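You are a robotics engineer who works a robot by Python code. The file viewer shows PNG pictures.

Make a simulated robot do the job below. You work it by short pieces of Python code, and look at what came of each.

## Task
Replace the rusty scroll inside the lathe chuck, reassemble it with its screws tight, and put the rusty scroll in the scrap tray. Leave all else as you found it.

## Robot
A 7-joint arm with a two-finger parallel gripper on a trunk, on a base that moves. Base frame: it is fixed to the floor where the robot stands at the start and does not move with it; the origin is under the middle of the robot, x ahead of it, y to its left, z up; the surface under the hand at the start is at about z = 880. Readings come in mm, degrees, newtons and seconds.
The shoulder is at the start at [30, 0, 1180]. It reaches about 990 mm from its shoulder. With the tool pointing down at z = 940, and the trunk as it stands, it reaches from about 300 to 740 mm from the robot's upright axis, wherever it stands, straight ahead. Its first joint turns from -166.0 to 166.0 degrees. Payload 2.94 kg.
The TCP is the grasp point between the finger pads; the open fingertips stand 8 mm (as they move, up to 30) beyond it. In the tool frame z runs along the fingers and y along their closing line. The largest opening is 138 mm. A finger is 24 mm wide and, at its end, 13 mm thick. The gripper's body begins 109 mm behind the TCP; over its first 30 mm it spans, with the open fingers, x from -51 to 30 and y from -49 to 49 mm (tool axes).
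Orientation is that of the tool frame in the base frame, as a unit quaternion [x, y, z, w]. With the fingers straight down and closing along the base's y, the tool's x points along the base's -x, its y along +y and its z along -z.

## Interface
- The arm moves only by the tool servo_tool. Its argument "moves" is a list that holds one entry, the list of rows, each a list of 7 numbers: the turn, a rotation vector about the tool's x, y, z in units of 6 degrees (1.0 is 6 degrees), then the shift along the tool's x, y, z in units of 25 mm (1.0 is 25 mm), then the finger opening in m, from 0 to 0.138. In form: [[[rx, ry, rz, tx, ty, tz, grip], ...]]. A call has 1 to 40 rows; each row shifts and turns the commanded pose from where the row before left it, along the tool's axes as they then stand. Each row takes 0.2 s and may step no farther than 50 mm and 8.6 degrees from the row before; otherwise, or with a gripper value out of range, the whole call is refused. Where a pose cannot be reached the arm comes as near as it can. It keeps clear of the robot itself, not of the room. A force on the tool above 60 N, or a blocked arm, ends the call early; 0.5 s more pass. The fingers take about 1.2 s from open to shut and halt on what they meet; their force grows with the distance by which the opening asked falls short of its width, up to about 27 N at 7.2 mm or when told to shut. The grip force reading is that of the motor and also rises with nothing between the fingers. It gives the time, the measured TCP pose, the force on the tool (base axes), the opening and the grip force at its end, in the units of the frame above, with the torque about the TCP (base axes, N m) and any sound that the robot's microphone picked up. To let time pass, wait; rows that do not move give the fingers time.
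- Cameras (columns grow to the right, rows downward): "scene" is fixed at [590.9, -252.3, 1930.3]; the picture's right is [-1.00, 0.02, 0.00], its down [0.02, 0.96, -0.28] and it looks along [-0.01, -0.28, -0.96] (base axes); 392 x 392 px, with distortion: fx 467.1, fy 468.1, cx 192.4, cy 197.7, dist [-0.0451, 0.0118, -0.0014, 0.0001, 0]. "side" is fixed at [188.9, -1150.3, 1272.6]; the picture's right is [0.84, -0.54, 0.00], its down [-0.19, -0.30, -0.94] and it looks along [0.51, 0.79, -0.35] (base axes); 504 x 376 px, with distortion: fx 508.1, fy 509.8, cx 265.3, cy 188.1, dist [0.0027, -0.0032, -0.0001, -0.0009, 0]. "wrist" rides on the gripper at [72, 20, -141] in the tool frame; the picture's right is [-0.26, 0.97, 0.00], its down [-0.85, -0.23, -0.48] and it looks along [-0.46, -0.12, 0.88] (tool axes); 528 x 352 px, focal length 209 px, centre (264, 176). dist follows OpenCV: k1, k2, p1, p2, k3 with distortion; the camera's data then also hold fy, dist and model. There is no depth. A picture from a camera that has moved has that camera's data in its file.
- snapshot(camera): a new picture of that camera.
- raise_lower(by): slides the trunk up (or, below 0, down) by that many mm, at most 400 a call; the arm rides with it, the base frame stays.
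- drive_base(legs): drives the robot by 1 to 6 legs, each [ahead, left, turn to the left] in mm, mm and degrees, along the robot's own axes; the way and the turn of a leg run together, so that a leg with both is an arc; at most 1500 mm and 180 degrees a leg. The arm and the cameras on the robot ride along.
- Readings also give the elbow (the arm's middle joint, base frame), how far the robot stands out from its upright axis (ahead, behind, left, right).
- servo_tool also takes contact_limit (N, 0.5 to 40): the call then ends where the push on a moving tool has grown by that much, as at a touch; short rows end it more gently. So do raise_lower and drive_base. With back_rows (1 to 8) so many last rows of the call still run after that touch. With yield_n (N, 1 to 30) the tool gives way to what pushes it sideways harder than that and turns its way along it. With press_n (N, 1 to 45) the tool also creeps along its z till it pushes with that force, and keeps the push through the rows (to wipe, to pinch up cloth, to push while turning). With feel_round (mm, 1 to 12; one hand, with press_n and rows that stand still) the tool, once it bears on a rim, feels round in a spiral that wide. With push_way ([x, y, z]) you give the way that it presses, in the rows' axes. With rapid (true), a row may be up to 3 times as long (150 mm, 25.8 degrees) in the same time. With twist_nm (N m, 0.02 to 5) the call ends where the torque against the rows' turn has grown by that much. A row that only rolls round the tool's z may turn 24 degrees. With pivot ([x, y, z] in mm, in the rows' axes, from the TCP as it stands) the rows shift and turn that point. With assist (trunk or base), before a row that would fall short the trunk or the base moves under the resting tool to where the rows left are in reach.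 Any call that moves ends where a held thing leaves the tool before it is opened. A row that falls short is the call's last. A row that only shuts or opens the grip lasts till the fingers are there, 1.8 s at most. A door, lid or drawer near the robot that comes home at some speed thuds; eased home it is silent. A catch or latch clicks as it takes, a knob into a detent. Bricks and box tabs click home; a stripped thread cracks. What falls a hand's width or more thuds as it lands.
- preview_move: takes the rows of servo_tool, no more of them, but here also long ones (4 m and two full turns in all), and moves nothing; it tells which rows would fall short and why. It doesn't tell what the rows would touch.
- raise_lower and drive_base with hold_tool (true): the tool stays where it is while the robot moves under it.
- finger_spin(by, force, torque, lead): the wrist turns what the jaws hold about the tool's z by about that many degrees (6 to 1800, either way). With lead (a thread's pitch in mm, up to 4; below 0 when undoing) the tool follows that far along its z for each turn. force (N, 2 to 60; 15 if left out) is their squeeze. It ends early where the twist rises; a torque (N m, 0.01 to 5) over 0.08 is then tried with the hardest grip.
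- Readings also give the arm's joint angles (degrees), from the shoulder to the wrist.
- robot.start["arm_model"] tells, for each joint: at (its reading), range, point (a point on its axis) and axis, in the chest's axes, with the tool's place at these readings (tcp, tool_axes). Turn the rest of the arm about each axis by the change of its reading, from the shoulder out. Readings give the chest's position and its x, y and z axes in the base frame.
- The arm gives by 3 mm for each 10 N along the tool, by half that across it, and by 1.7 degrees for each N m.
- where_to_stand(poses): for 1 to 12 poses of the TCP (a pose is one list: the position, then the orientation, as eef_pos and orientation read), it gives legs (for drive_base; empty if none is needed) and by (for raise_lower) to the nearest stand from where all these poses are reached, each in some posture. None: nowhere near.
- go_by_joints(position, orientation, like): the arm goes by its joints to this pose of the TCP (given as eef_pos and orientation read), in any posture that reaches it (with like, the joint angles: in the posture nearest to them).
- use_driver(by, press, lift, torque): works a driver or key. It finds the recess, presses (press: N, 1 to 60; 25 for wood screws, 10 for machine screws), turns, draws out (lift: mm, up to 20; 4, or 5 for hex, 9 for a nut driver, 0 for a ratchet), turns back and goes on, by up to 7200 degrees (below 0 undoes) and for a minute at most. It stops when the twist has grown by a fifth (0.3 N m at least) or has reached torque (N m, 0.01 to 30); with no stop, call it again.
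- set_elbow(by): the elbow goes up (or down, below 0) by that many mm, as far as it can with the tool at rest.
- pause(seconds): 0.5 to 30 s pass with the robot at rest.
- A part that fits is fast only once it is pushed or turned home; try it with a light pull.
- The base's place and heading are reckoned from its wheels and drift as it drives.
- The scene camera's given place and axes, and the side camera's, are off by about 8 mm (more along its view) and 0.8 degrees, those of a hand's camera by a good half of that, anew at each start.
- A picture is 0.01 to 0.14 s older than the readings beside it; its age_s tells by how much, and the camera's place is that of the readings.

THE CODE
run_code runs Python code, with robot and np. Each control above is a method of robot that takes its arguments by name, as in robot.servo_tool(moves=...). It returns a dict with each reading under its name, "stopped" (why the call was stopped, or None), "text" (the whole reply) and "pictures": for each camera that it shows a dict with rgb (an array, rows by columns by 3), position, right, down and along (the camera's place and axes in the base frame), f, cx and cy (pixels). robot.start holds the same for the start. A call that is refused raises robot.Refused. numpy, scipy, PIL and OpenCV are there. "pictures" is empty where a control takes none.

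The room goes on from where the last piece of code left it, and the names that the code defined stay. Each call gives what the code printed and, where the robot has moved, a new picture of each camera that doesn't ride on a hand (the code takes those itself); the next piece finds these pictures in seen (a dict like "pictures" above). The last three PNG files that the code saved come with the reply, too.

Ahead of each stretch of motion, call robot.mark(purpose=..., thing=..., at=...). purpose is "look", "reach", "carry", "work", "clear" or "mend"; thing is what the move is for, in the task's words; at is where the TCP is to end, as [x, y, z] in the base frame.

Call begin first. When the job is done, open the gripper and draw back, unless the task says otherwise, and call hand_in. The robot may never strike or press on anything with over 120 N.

Request:
begin()

```text
The code runs in /workdir/runs/start0.
time: 0.0
eef_pos: [421.1, 86.9, 1057.3]
orientation: [0.0, 1.0, 0.001, 0.0]
contact_force: [0.3, 0.7, -0.2]
ft_torque: [-0.01, 0.0, -0.01]
width: 137.9
grip_force: 0.1
joint angles: [-0.8, 12.3, 13.2, 117.5, -3.6, 50.6, 16.0]
elbow: [140.1, 9.0, 1524.4]
trunk travel left (down, up): [-400.0, 54.0]
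robot x, y, heading: [-0.5, 1.1, 0.1]
stands out: [471.0, 283.0, 283.0, 283.0]
chest position: [0.1, -0.6, 1180.8]
chest axes: [[1.0, 0.0, 0.0], [0.0, 1.0, 0.0], [0.0, 0.0, 1.0]]
at 0 s; pictures: scene, side
```

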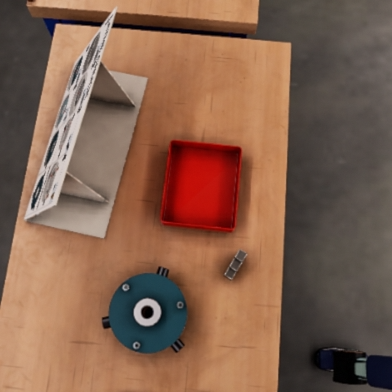

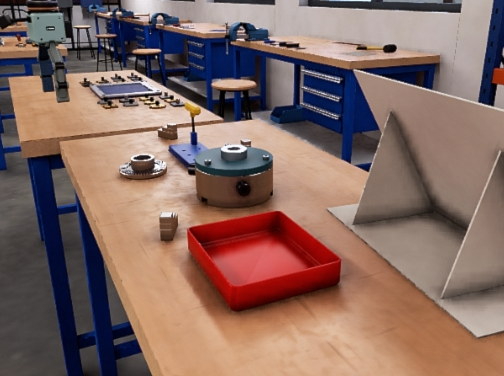

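```python
from PIL import Image
import cv2, pprint
s=robot.start
for k,v in s.items():
    if k!='pictures': print(k, v if k!='text' else '')
for c,p in s['pictures'].items():
    print(c,{k:v for k,v in p.items() if k!='rgb'})
def save(p,name,sc=2,crop=None):
    im=p['rgb'] if isinstance(p,dict) else p
    if crop: im=im[crop[1]:crop[3],crop[0]:crop[2]]
    im=cv2.resize(np.ascontiguousarray(im),None,fx=sc,fy=sc,interpolation=cv2.INTER_CUBIC)
    Image.fromarray(im).save(name)
r=robot.snapshot(camera='wrist')
print(r['text'])
w=r['pictures']['wrist']
print({k:v for k,v in w.items() if k!='rgb'})
save(s['pictures']['scene'],'scene.png',3)
save(s['pictures']['side'],'side.png',3)
save(w,'wrist.png',2)
```

```text
stopped None
text 
time 0.0
eef_pos [421.1, 86.9, 1057.3]
orientation [0.0, 1.0, 0.001, 0.0]
contact_force [0.3, 0.7, -0.2]
ft_torque [-0.01, 0.0, -0.01]
width 137.9
grip_force 0.1
joint angles [-0.8, 12.3, 13.2, 117.5, -3.6, 50.6, 16.0]
elbow [140.1, 9.0, 1524.4]
trunk travel left (down, up) [-400.0, 54.0]
robot x, y, heading [-0.5, 1.1, 0.1]
stands out [471.0, 283.0, 283.0, 283.0]
chest position [0.1, -0.6, 1180.8]
chest axes [[1.0, 0.0, 0.0], [0.0, 1.0, 0.0], [0.0, 0.0, 1.0]]
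arm_model {'at': [-0.83, 12.28, 13.15, 117.48, -3.6, 50.59, 15.97], 'range': [[-164.0, 164.0], [-84.0, 118.0], [-147.0, 147.0], [2.0, 147.0], [-164.0, 164.0], [-115.0, 115.0], [-172.0, 172.0]], 'point': [[30.0, 0.0, -140.0], [30.0, 0.0, 0.0], [53.0, 0.3, 105.5], [139.0, 9.4, 344.7], [243.6, 37.1, 300.0], [420.5, 87.6, 148.9], [420.5, 87.6, 78.9]], 'axis': [[0.0, 0.0, -1.0], [-0.0144, 0.9999, 0.0], [0.2127, 0.0031, 0.9771], [-0.2363, 0.9705, 0.0484], [0.7429, 0.2126, -0.6347], [-0.2752, 0.9614, -0.0001], [0.0001, -0.0001, -1.0]], 'slides': [False, False, False, False, False, False, False], 'tcp': [420.5, 87.6, -123.1], 'tool_axes': [[-1.0, 0.0, -0.0001], [0.0, 1.0, -0.0001], [0.0001, -0.0001, -1.0]]}
scene {'position': array([ 590.9, -252.3, 1930.3]), 'right': array([-0.9998,  0.0197,  0.    ]), 'down': array([ 0.019 ,  0.9611, -0.2755]), 'along': array([-0.0054, -0.2755, -0.9613]), 'f': 467.1, 'cx': 192.4, 'cy': 197.7, 'fy': 468.1, 'dist': array([-0.0451,  0.0118, -0.0014,  0.0001,  0.    ]), 'model': 'radial', 'age_s': 0.093}
wrist {'position': array([ 348.1,  106.8, 1197.5]), 'right': array([ 2.617e-01,  9.652e-01, -2.000e-04]), 'down': array([ 0.8491, -0.2301,  0.4755]), 'along': array([ 0.4589, -0.1246, -0.8797]), 'f': 209.3, 'cx': 264.0, 'cy': 176.0, 'age_s': 0.066}
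side {'position': array([  188.9, -1150.3,  1272.6]), 'right': array([ 0.8417, -0.5399,  0.    ]), 'down': array([-0.1901, -0.2964, -0.9359]), 'along': array([ 0.5053,  0.7878, -0.3522]), 'f': 508.1, 'cx': 265.3, 'cy': 188.1, 'fy': 509.8, 'dist': array([ 0.0027, -0.0032, -0.0001, -0.0009,  0.    ]), 'model': 'radial', 'age_s': 0.08}
taken
{'position': array([ 348.1,  106.8, 1197.5]), 'right': array([ 2.617e-01,  9.652e-01, -2.000e-04]), 'down': array([ 0.8491, -0.2301,  0.4755]), 'along': array([ 0.4589, -0.1246, -0.8797]), 'f': 209.3, 'cx': 264.0, 'cy': 176.0, 'age_s': 0.066}
at 0 s; pictures: scene.png, side.png, wrist.png
```

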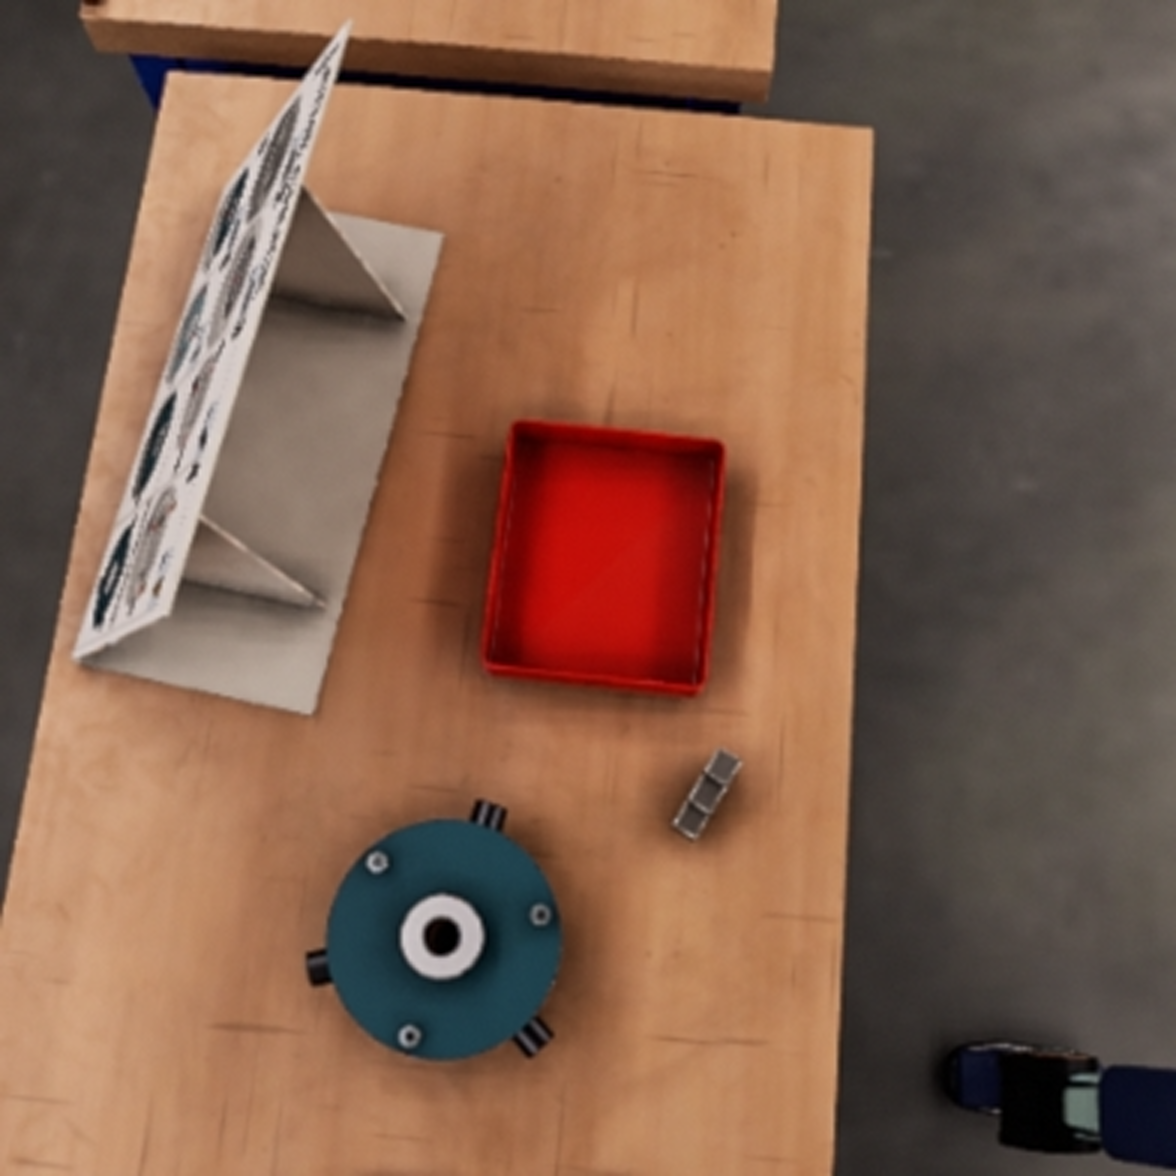

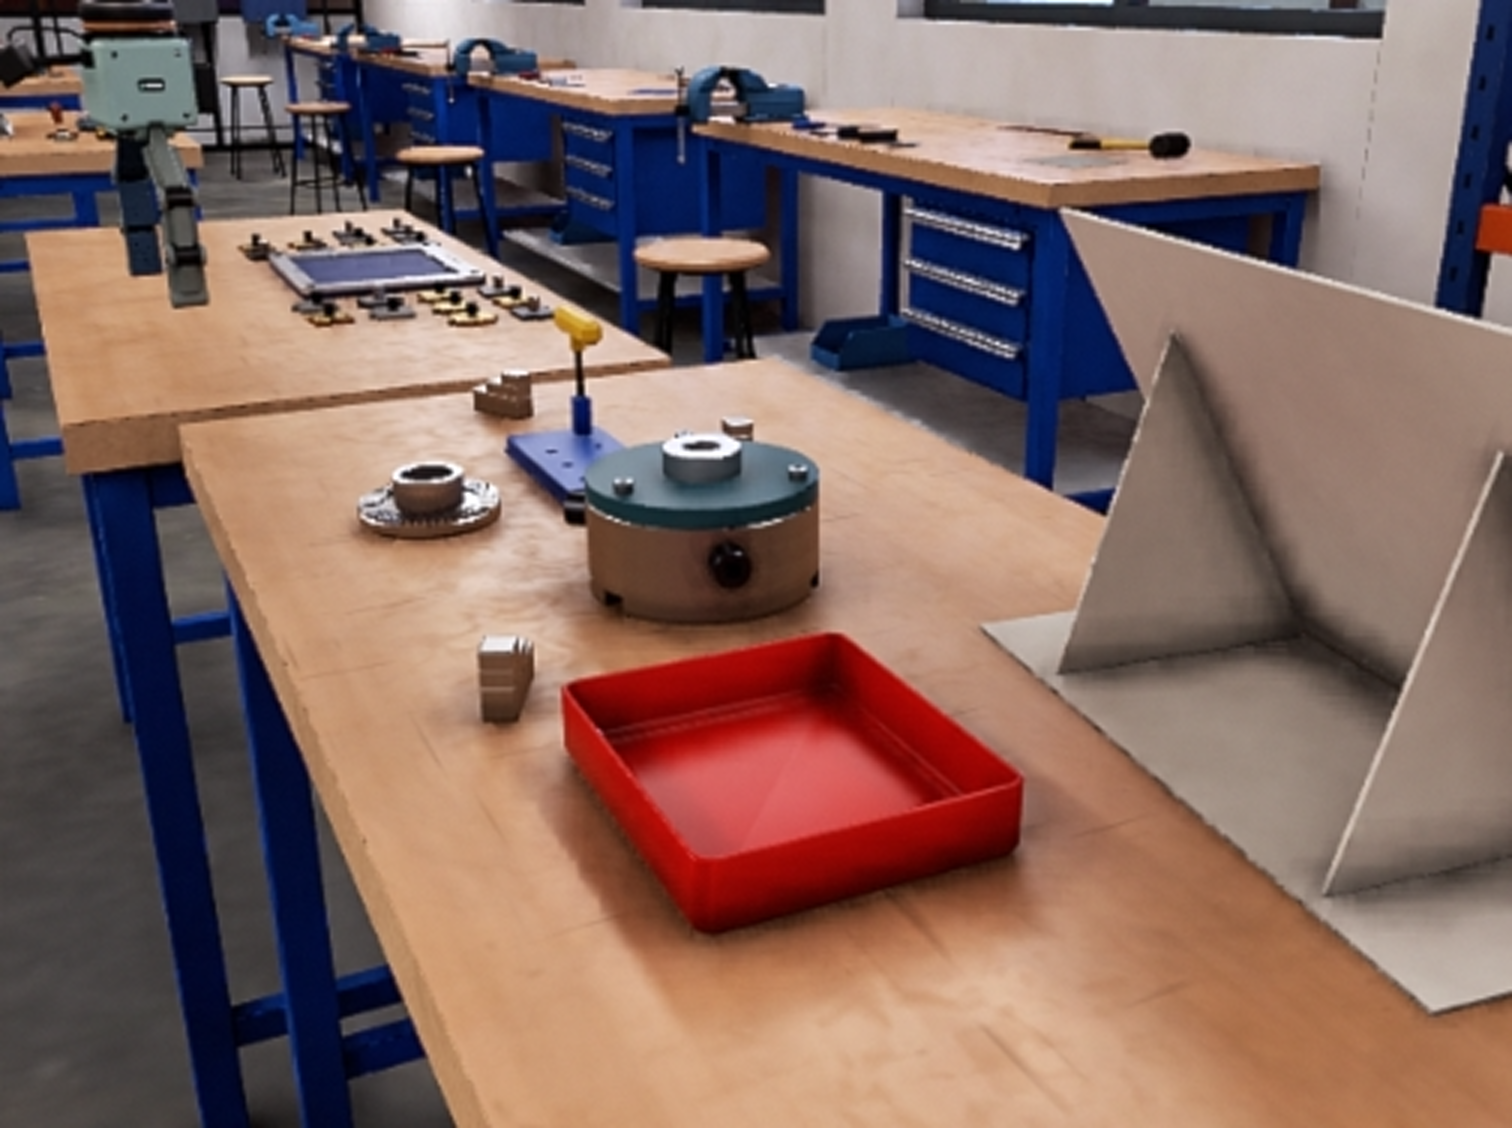

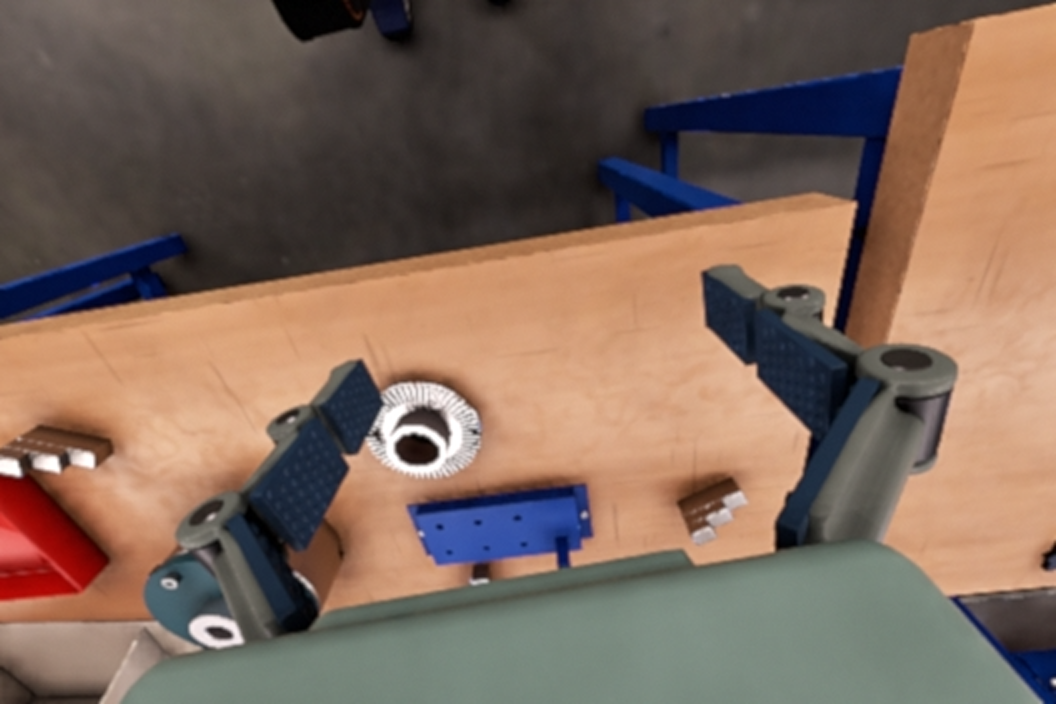

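```python
from scipy.spatial.transform import Rotation as Rot
def ray(p,u,v):
    fy=p.get('fy',p['f'])
    if 'dist' in p:
        K=np.array([[p['f'],0,p['cx']],[0,fy,p['cy']],[0,0,1]])
        x,y=cv2.undistortPoints(np.array([[[u,v]]],float),K,np.array(p['dist'],float))[0,0]
    else:
        x,y=(u-p['cx'])/p['f'],(v-p['cy'])/fy
    d=np.array(p['right'])*x+np.array(p['down'])*y+np.array(p['along'])
    return np.array(p['position'],float),d/np.linalg.norm(d)
def onz(p,u,v,z):
    o,d=ray(p,u,v); return o+d*(z-o[2])/d[2]
def proj(p,X):
    X=np.atleast_2d(np.array(X,float))-np.array(p['position'])
    c=np.stack([X@p['right'],X@p['down'],X@p['along']],-1)
    fy=p.get('fy',p['f'])
    x,y=c[:,0]/c[:,2],c[:,1]/c[:,2]
    if 'dist' in p:
        k1,k2,p1,p2,k3=p['dist']; r2=x*x+y*y; f=1+k1*r2+k2*r2**2+k3*r2**3
        x,y=x*f+2*p1*x*y+p2*(r2+2*x*x), y*f+p1*(r2+2*y*y)+2*p2*x*y
    return np.stack([x*p['f']+p['cx'],y*fy+p['cy']],-1)
def tri(obs):
    A=np.zeros((3,3));b=np.zeros(3);R=[]
    for p,u,v in obs:
        o,d=ray(p,u,v);M=np.eye(3)-np.outer(d,d);A+=M;b+=M@o;R.append((o,M))
    X=np.linalg.solve(A,b)
    return X.round(1),[round(float(np.linalg.norm(M@(X-o))),1) for o,M in R]
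SC=s['pictures']['scene'];SD=s['pictures']['side'];W0=w
t=lambda u,v,k=3:((u+.5)/k-.5,(v+.5)/k-.5)
print('hub top',tri([(SC,*t(442,936)),(SD,*t(702,445)),(W0,*t(217,632,2))]))
print('screw near',tri([(SC,*t(540,914)),(SD,*t(623,483)),(W0,*t(170,582,2))]))
print('screw far',tri([(SC,*t(377,861)),(SD,*t(798,469))]))
print('tray c',tri([(SC,*t(703,692)),(SD,*t(564,686))]),tri([(SC,*t(484,666)),(SD,*t(840,635))]),tri([(SC,*t(725,441)),(SD,*t(700,862))]),tri([(SC,*t(513,422)),(SD,*t(1022,778))]))
print('scroll top',tri([(SD,*t(428,471)),(W0,*t(417,448,2))]))
print('sign',tri([(SC,*t(168,612)),(SD,*t(1060,209))]),tri([(SC,*t(312,713)),(SD,*t(980,626))]),tri([(SC,*t(443,234)),(SD,*t(1432,1012))]))
for uv in [(873,128),(835,1170),(168,72),(0,915)]: print(onz(SC,*t(*uv),880))
print('key',tri([(SD,*t(582,435)),(W0,*t(562,530,2))]))
print(onz(SC,*t(76,657),880))
src=np.float32([t(350,20),t(168,612),t(76,657),t(228,183)])
M=cv2.getPerspectiveTransform(src,np.float32([[0,0],[1200,0],[1200,700],[0,700]]))
Image.fromarray(cv2.warpPerspective(SC['rgb'],M,(1200,700),flags=cv2.INTER_CUBIC)).save('sign.png')
save(SD,'a.png',8,(110,95,290,215))
save(SC,'b.png',10,(95,255,205,365))
```

```text
hub top (array([ 674.6, -285.6,  982.1]), [8.0, 7.2, 5.3])
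screw near (array([ 609.8, -298.5,  970.3]), [8.8, 8.1, 4.9])
screw far (array([ 718.6, -338.2,  977.1]), [6.8, 6.8])
tray c (array([ 489.7, -461.8,  925. ]), [6.1, 6.1]) (array([ 651.4, -484.1,  925.6]), [4.8, 4.8]) (array([ 464.1, -656.9,  926.7]), [6.5, 6.5]) (array([ 627.7, -674.4,  927.5]), [6.4, 6.4])
scroll top (array([556.5, -47.5, 924.7]), [1.8, 1.8])
sign (array([ 818.9, -465.1, 1153.7]), [5.2, 5.2]) (array([ 781.7, -456.6,  892.6]), [6.8, 6.8]) (array([ 687.4, -860.2,  889. ]), [6.3, 6.3])
[ 321.15907634 -967.45498121  880.        ]
[ 412.61601644 -128.74557437  880.        ]
[  936.97152896 -1037.4620635    880.        ]
[1017.03840986 -315.29696719  880.        ]
key (array([724.9,  42.2, 901.9]), [6.8, 6.8])
[ 974.80147127 -510.21162424  880.        ]
at 0 s; pictures: sign.png, a.png, b.png
```

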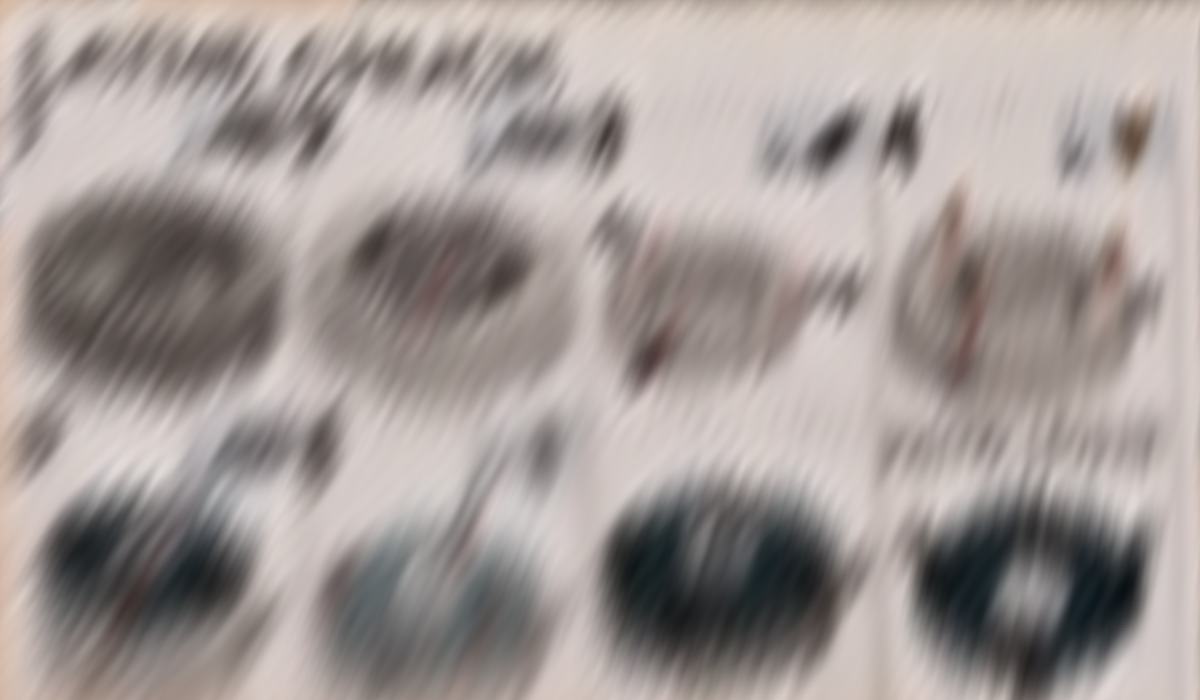

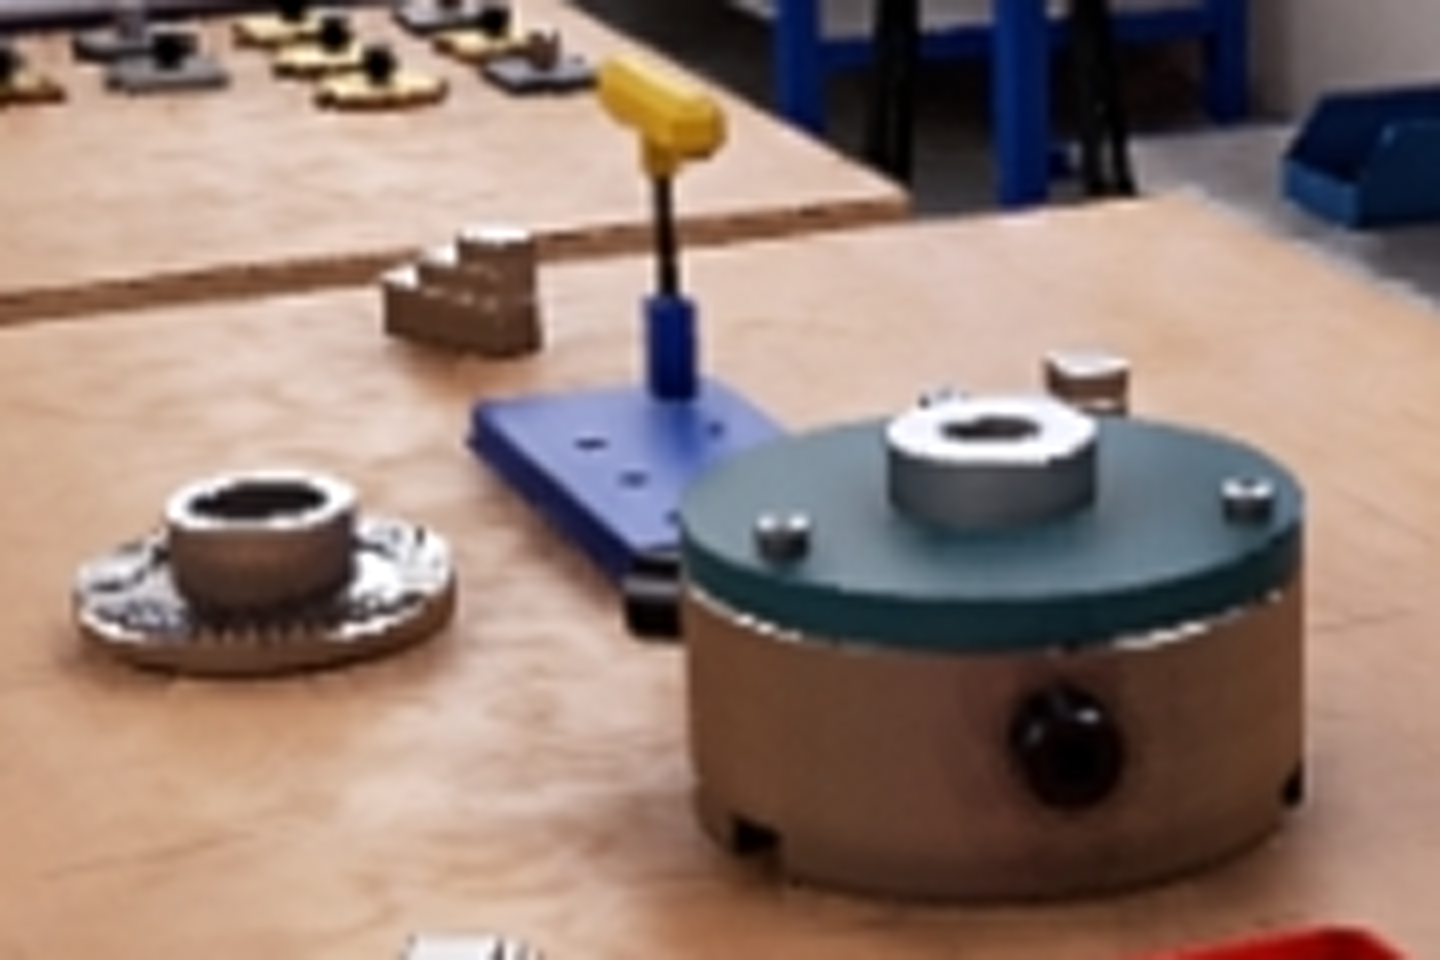

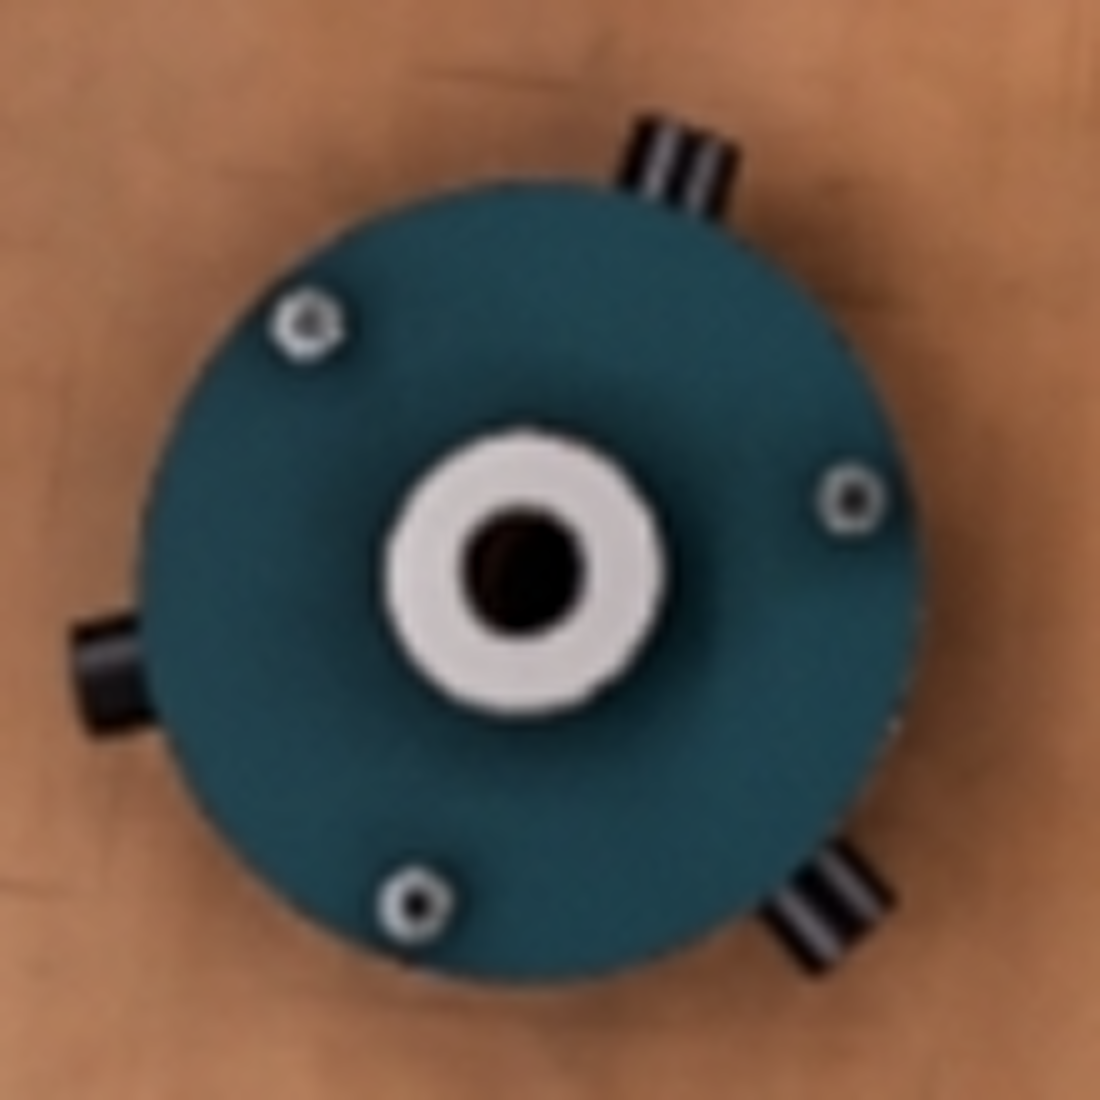

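```python
for n,uv,z in [('leg1',(185,245),0),('leg2',(603,170),0),('leg3',(648,120),0),('edge',(0,342),880),('edge',(500,258),880),('corner',(855,207),880),('jaw',(712,505),890),('rack',(412,508),895),('rack',(584,487),895),('rack',(437,563),895),('wheel',(390,30),40),('wheel',(500,0),0)]:
    print(n,onz(W0,*t(*uv,2),z).round())
print(onz(SC,*t(950,1075),40))
q=[0,1,0,0]
r=robot.where_to_stand(poses=[[835,-260,925]+q,[725,42,1130]+q,[558,-570,920]+q,[556,-47,910]+q,[719,-338,1130]+q])
print(r['text'])
help(robot)
```

```text
leg1 [ 379. -918.    0.]
leg2 [497. 269.   0.]
leg3 [413. 399.   0.]
edge [ 386. -370.  880.]
edge [428.  62. 880.]
corner [460. 322. 880.]
jaw [732. 200. 890.]
rack [650. -99. 895.]
rack [667.  77. 895.]
rack [ 739. -106.  895.]
wheel [  86. -141.   40.]
wheel [ 92. 110.   0.]
[ 114.07819642 -141.04239489   40.        ]
legs: [[225.0, -150.0, 0.0]]
by: 0.0
Help on Robot in module __main__ object:

class Robot(builtins.object)
 |  Methods defined here:
 |
 |  __getattr__(self, name)
 |
 |  __init__(self)
 |      Initialize self.  See help(type(self)) for accurate signature.
 |
 |  ----------------------------------------------------------------------
 |  Data descriptors defined here:
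 |
 |  __dict__
 |      dictionary for instance variables
 |
 |  __weakref__
 |      list of weak references to the object
 |
 |  ----------------------------------------------------------------------
 |  Data and other attributes defined here:
 |
 |  Refused = <class '__main__.Refused'>
at 0 s; pictures: scene, side
```

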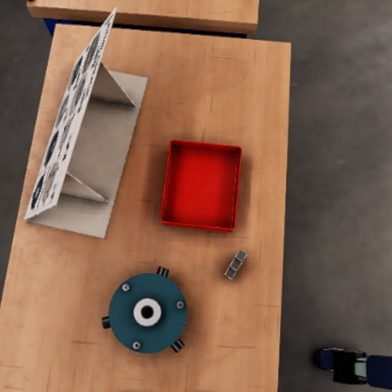

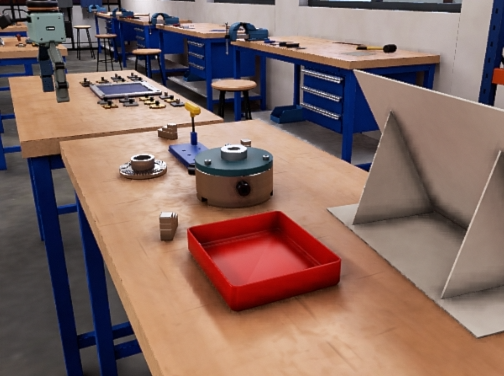

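```python
robot.mark(purpose="reach",thing="hex key",at=[586,-78,1057])
r=robot.drive_base(legs=[[165,-165,0]])
print(r['text'])
PICS=[]
def snap(name=None,sc=2,n=3,crop=None):
    rs=[robot.snapshot(camera='wrist') for _ in range(n)]
    p=dict(rs[-1]['pictures']['wrist'])
    p['rgb']=np.mean([x['pictures']['wrist']['rgb'].astype(float) for x in rs],0).round().astype(np.uint8)
    p['tcp']=np.array(CUR['eef_pos']);p['q']=np.array(CUR['orientation'])
    PICS.append(p)
    if name: save(p,name,sc,crop)
    print('pic',len(PICS)-1,p['position'],p['tcp'])
    return p
CUR=r
p=snap('w.png',3)
```

```text
time: 2.3
eef_pos: [585.9, -77.2, 1057.1]
orientation: [-0.001, 1.0, 0.001, 0.0]
contact_force: [0.7, 0.7, -0.4]
ft_torque: [-0.01, -0.01, -0.01]
width: 137.9
grip_force: 0.1
joint angles: [-0.8, 12.3, 13.2, 117.5, -3.6, 50.6, 16.0]
elbow: [304.4, -156.0, 1524.7]
trunk travel left (down, up): [-400.0, 54.0]
robot x, y, heading: [163.0, -164.4, 0.1]
stands out: [472.0, 283.0, 283.0, 283.0]
chest position: [165.2, -165.9, 1179.2]
chest axes: [[1.0, 0.0013, -0.0002], [-0.0013, 1.0, 0.0002], [0.0002, -0.0002, 1.0]]
pic 0 [ 513.8  -59.1 1197.1] [ 585.9  -77.2 1057.1]
at 2 s; pictures: scene, side, w.png
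```

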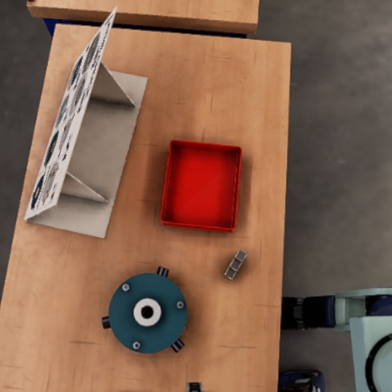

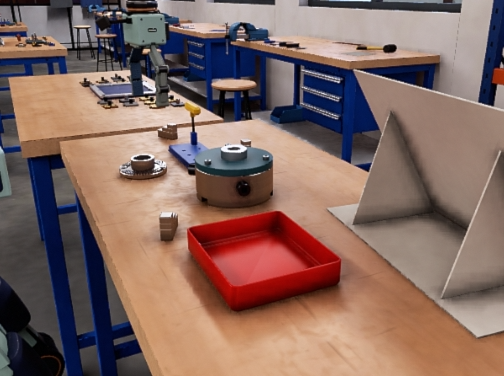

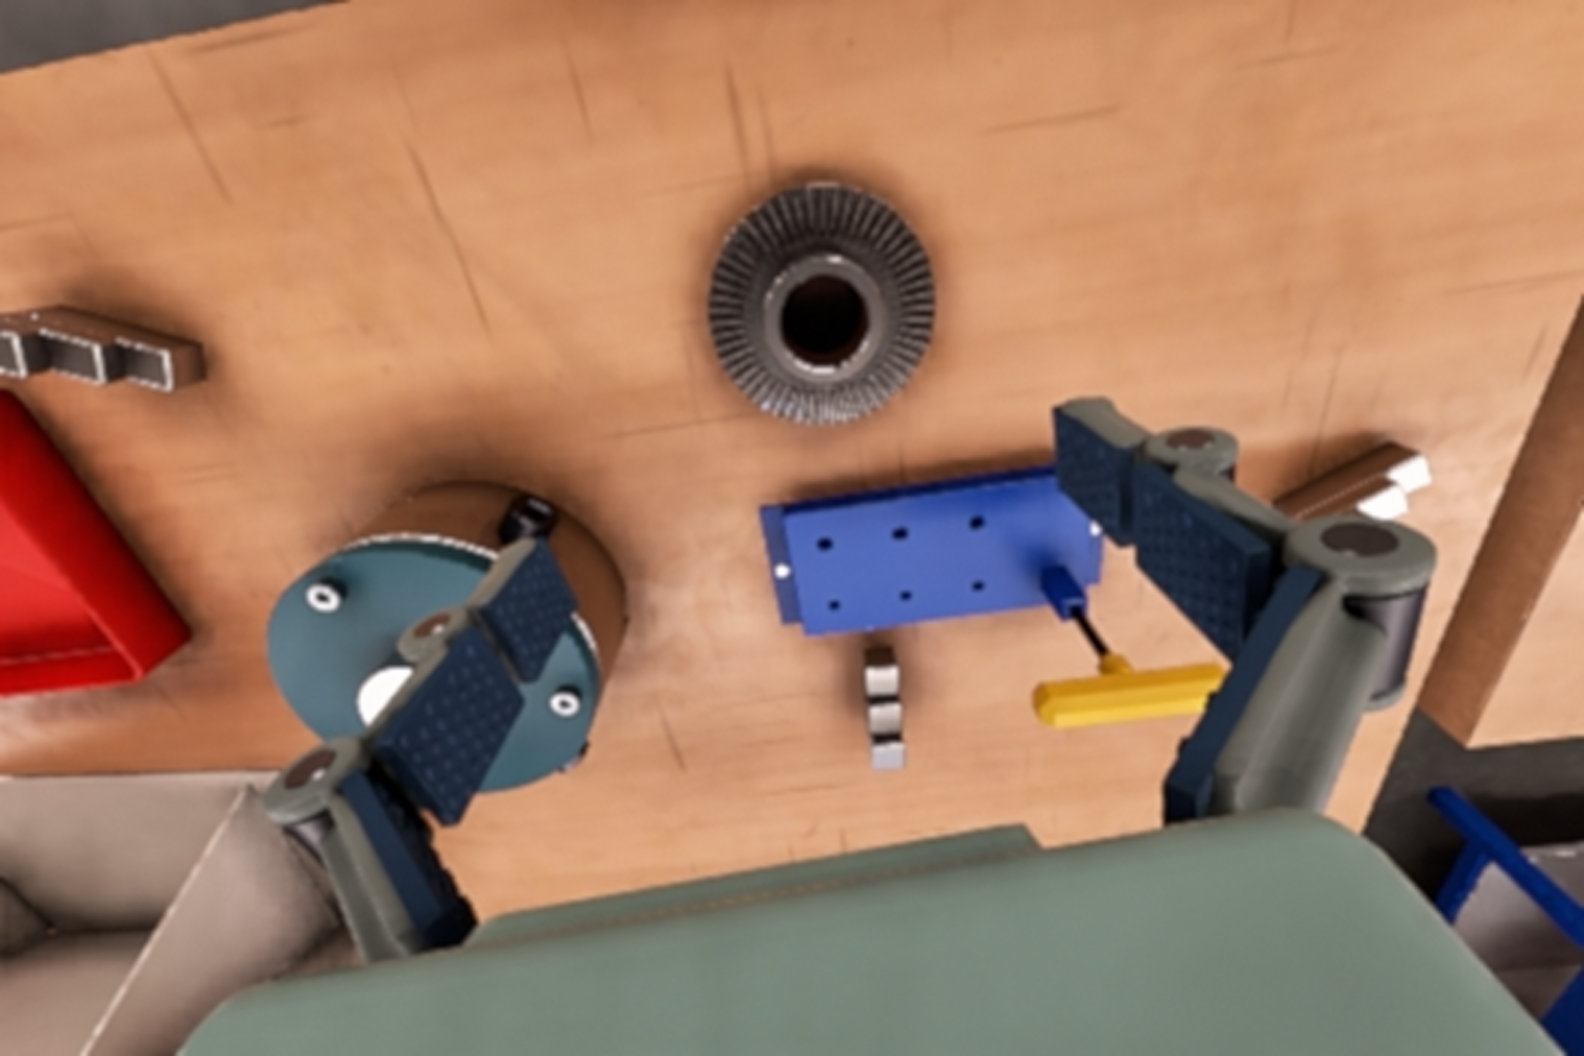

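```python
W1=PICS[0]
save(W1,'a.png',8,(245,145,425,255))
save(W0,'b.png',8,(170,180,320,300))
for n,a,b in [('h1',(440,527),(824,544)),('h2',(478,522),(899,533)),('h3',(516,518),(976,522)),('p1',(449,552),(834,604)),('p2',(486,548),(905,595)),('p3',(522,544),(978,586)),('scr',(170,582),(324,595)),('scroll',(417,448),(824,320))]:
    print(n,tri([(W0,*t(*a,2)),(W1,*t(*b,3))]))
print('keyneck',tri([(W1,*t(1107,657)),(SD,*t(578,350))]))
print('tubetop',tri([(W1,*t(1072,606)),(SD,*t(581,399))]))
print('handle end',tri([(W1,*t(1042,708)),(SD,*t(592,334))]))
for i in range(3):
    x=robot.snapshot(camera='wrist')['pictures']['wrist'];print(x['position'],x['right'],x['down'],x['along'])
```

```text
h1 (array([691. , -87. , 887.6]), [1.6, 1.6])
h2 (array([695.2, -44.8, 887.1]), [1.2, 1.2])
h3 (array([697.9,  -2.5, 889.1]), [0.8, 0.8])
p1 (array([732. , -91.3, 888.4]), [1.1, 1.1])
p2 (array([737.2, -49.1, 887.8]), [1.1, 1.1])
p3 (array([740.1,  -7.2, 889.4]), [0.3, 0.3])
scr (array([ 614.9, -304.8,  961.6]), [0.7, 0.7])
scroll (array([568. , -58.2, 905.5]), [1.0, 1.0])
keyneck (array([721.2,  25.4, 986.2]), [1.0, 1.0])
tubetop (array([723.2,  26.6, 943.9]), [0.3, 0.3])
handle end (array([ 719.6,   -9.4, 1007.1]), [0.1, 0.1])
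[ 513.8  -59.1 1197.1] [2.602e-01 9.655e-01 8.000e-04] [ 0.8488 -0.2292  0.4764] [ 0.4601 -0.1233 -0.8792]
[ 513.8  -59.1 1197.1] [2.602e-01 9.655e-01 8.000e-04] [ 0.8488 -0.2292  0.4764] [ 0.4601 -0.1233 -0.8792]
[ 513.8  -59.1 1197.1] [2.602e-01 9.655e-01 8.000e-04] [ 0.8488 -0.2292  0.4764] [ 0.4601 -0.1233 -0.8792]
at 2 s; pictures: a.png, b.png
```

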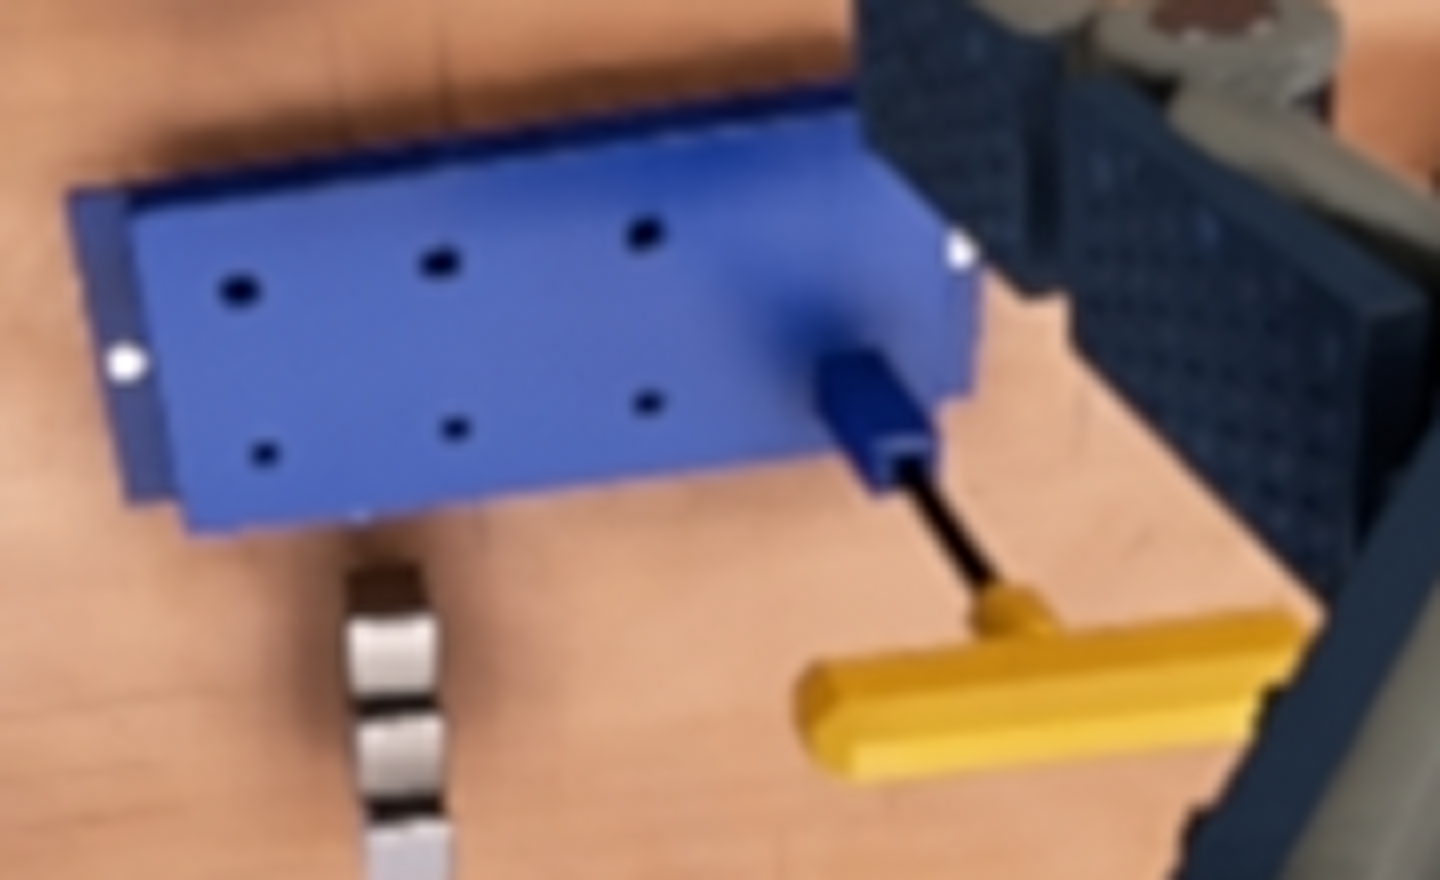

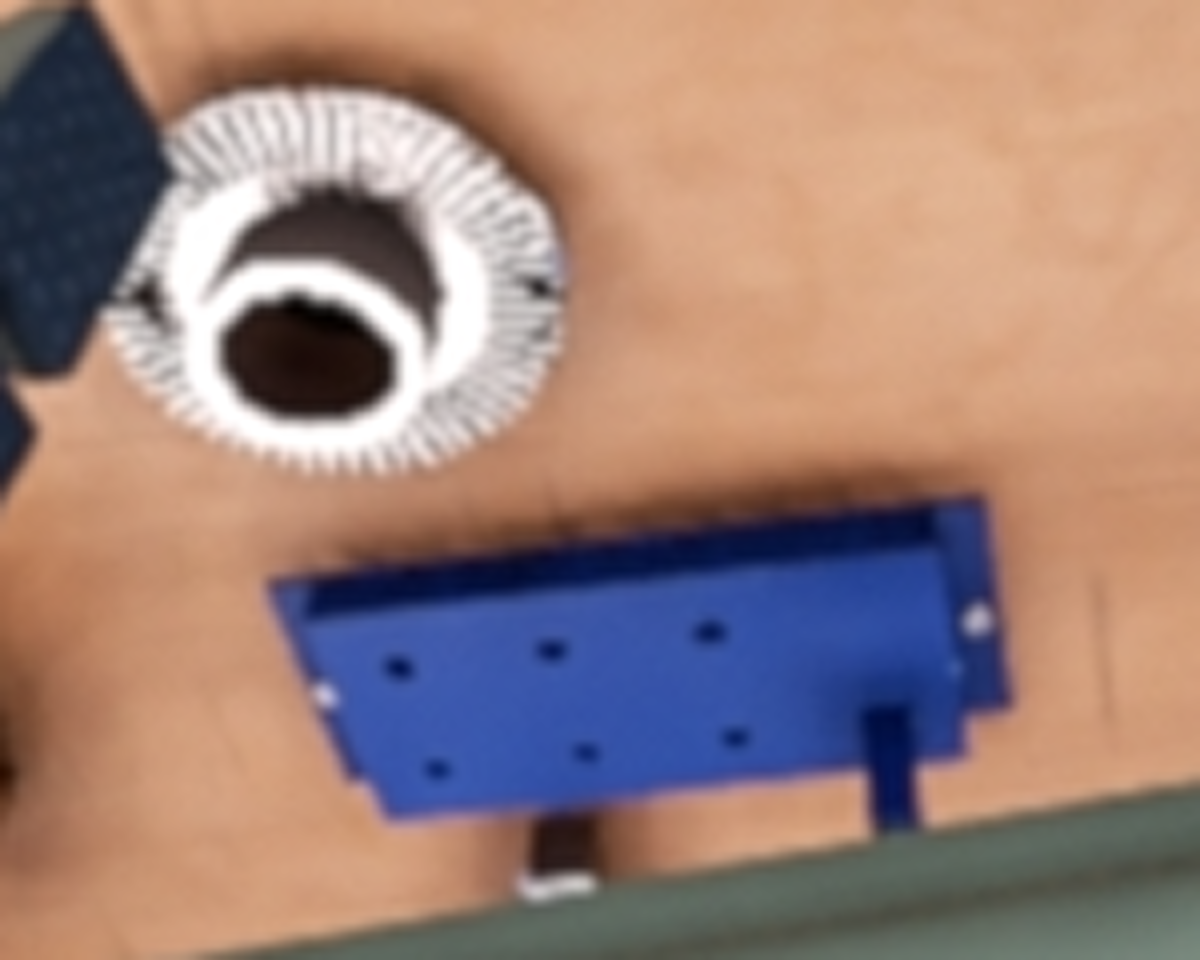

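```python
def Ryaw(psi):
    c,s_=np.cos(np.radians(psi)),np.sin(np.radians(psi))
    return np.array([[c,s_,0],[s_,-c,0],[0,0,-1.]])
Rt=Rot.from_quat(W1['q']).as_matrix()
print(Rt.T@(W1['position']-W1['tcp']),[ (Rt.T@W1[k]).round(4) for k in('right','down','along')])
CAMT=dict(position=np.array([72,20,-141.]),right=Rt.T@W1['right'],down=Rt.T@W1['down'],along=Rt.T@W1['along'],f=209.3,cx=264.,cy=176.)
def ony(p,u,v,y):
    o,d=ray(p,u,v); return (o+d*(y-o[1])/d[1]).round(1)
for uv in [(1053,409),(1057,484),(1133,457),(1120,543),(1137,466),(1258,555),(1243,652)]: print('R',ony(CAMT,*t(*uv),69))
for uv in [(543,540),(577,605),(480,617),(530,680),(470,625),(378,742),(448,826)]: print('L',ony(CAMT,*t(*uv),-69))
save(W1,'a.png',8,(340,120,490,280))
save(W1,'b.png',8,(80,165,220,325))
```

```text
[  72.06337587   18.52412675 -139.96337587] [array([-0.2621,  0.965 ,  0.0011]), array([-0.8483, -0.2299, -0.4769]), array([-0.4599, -0.126 ,  0.879 ])]
R [ 9.3 69.   8.8]
R [-12.2  69.   10.1]
R [ 13.5  69.  -32.8]
R [ -9.2  69.  -26.4]
R [ 12.3  69.  -34.3]
R [ 13.7  69.  -68.2]
R [ -4.6  69.  -67. ]
L [  7.9 -69.    9.6]
L [-14.5 -69.    9.4]
L [  9.6 -69.  -28. ]
L [-12.2 -69.  -24.9]
L [ 10.5 -69.  -32. ]
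L [ 11.3 -69.  -65.3]
L [-11.4 -69.  -65.1]
at 2 s; pictures: a.png, b.png
```

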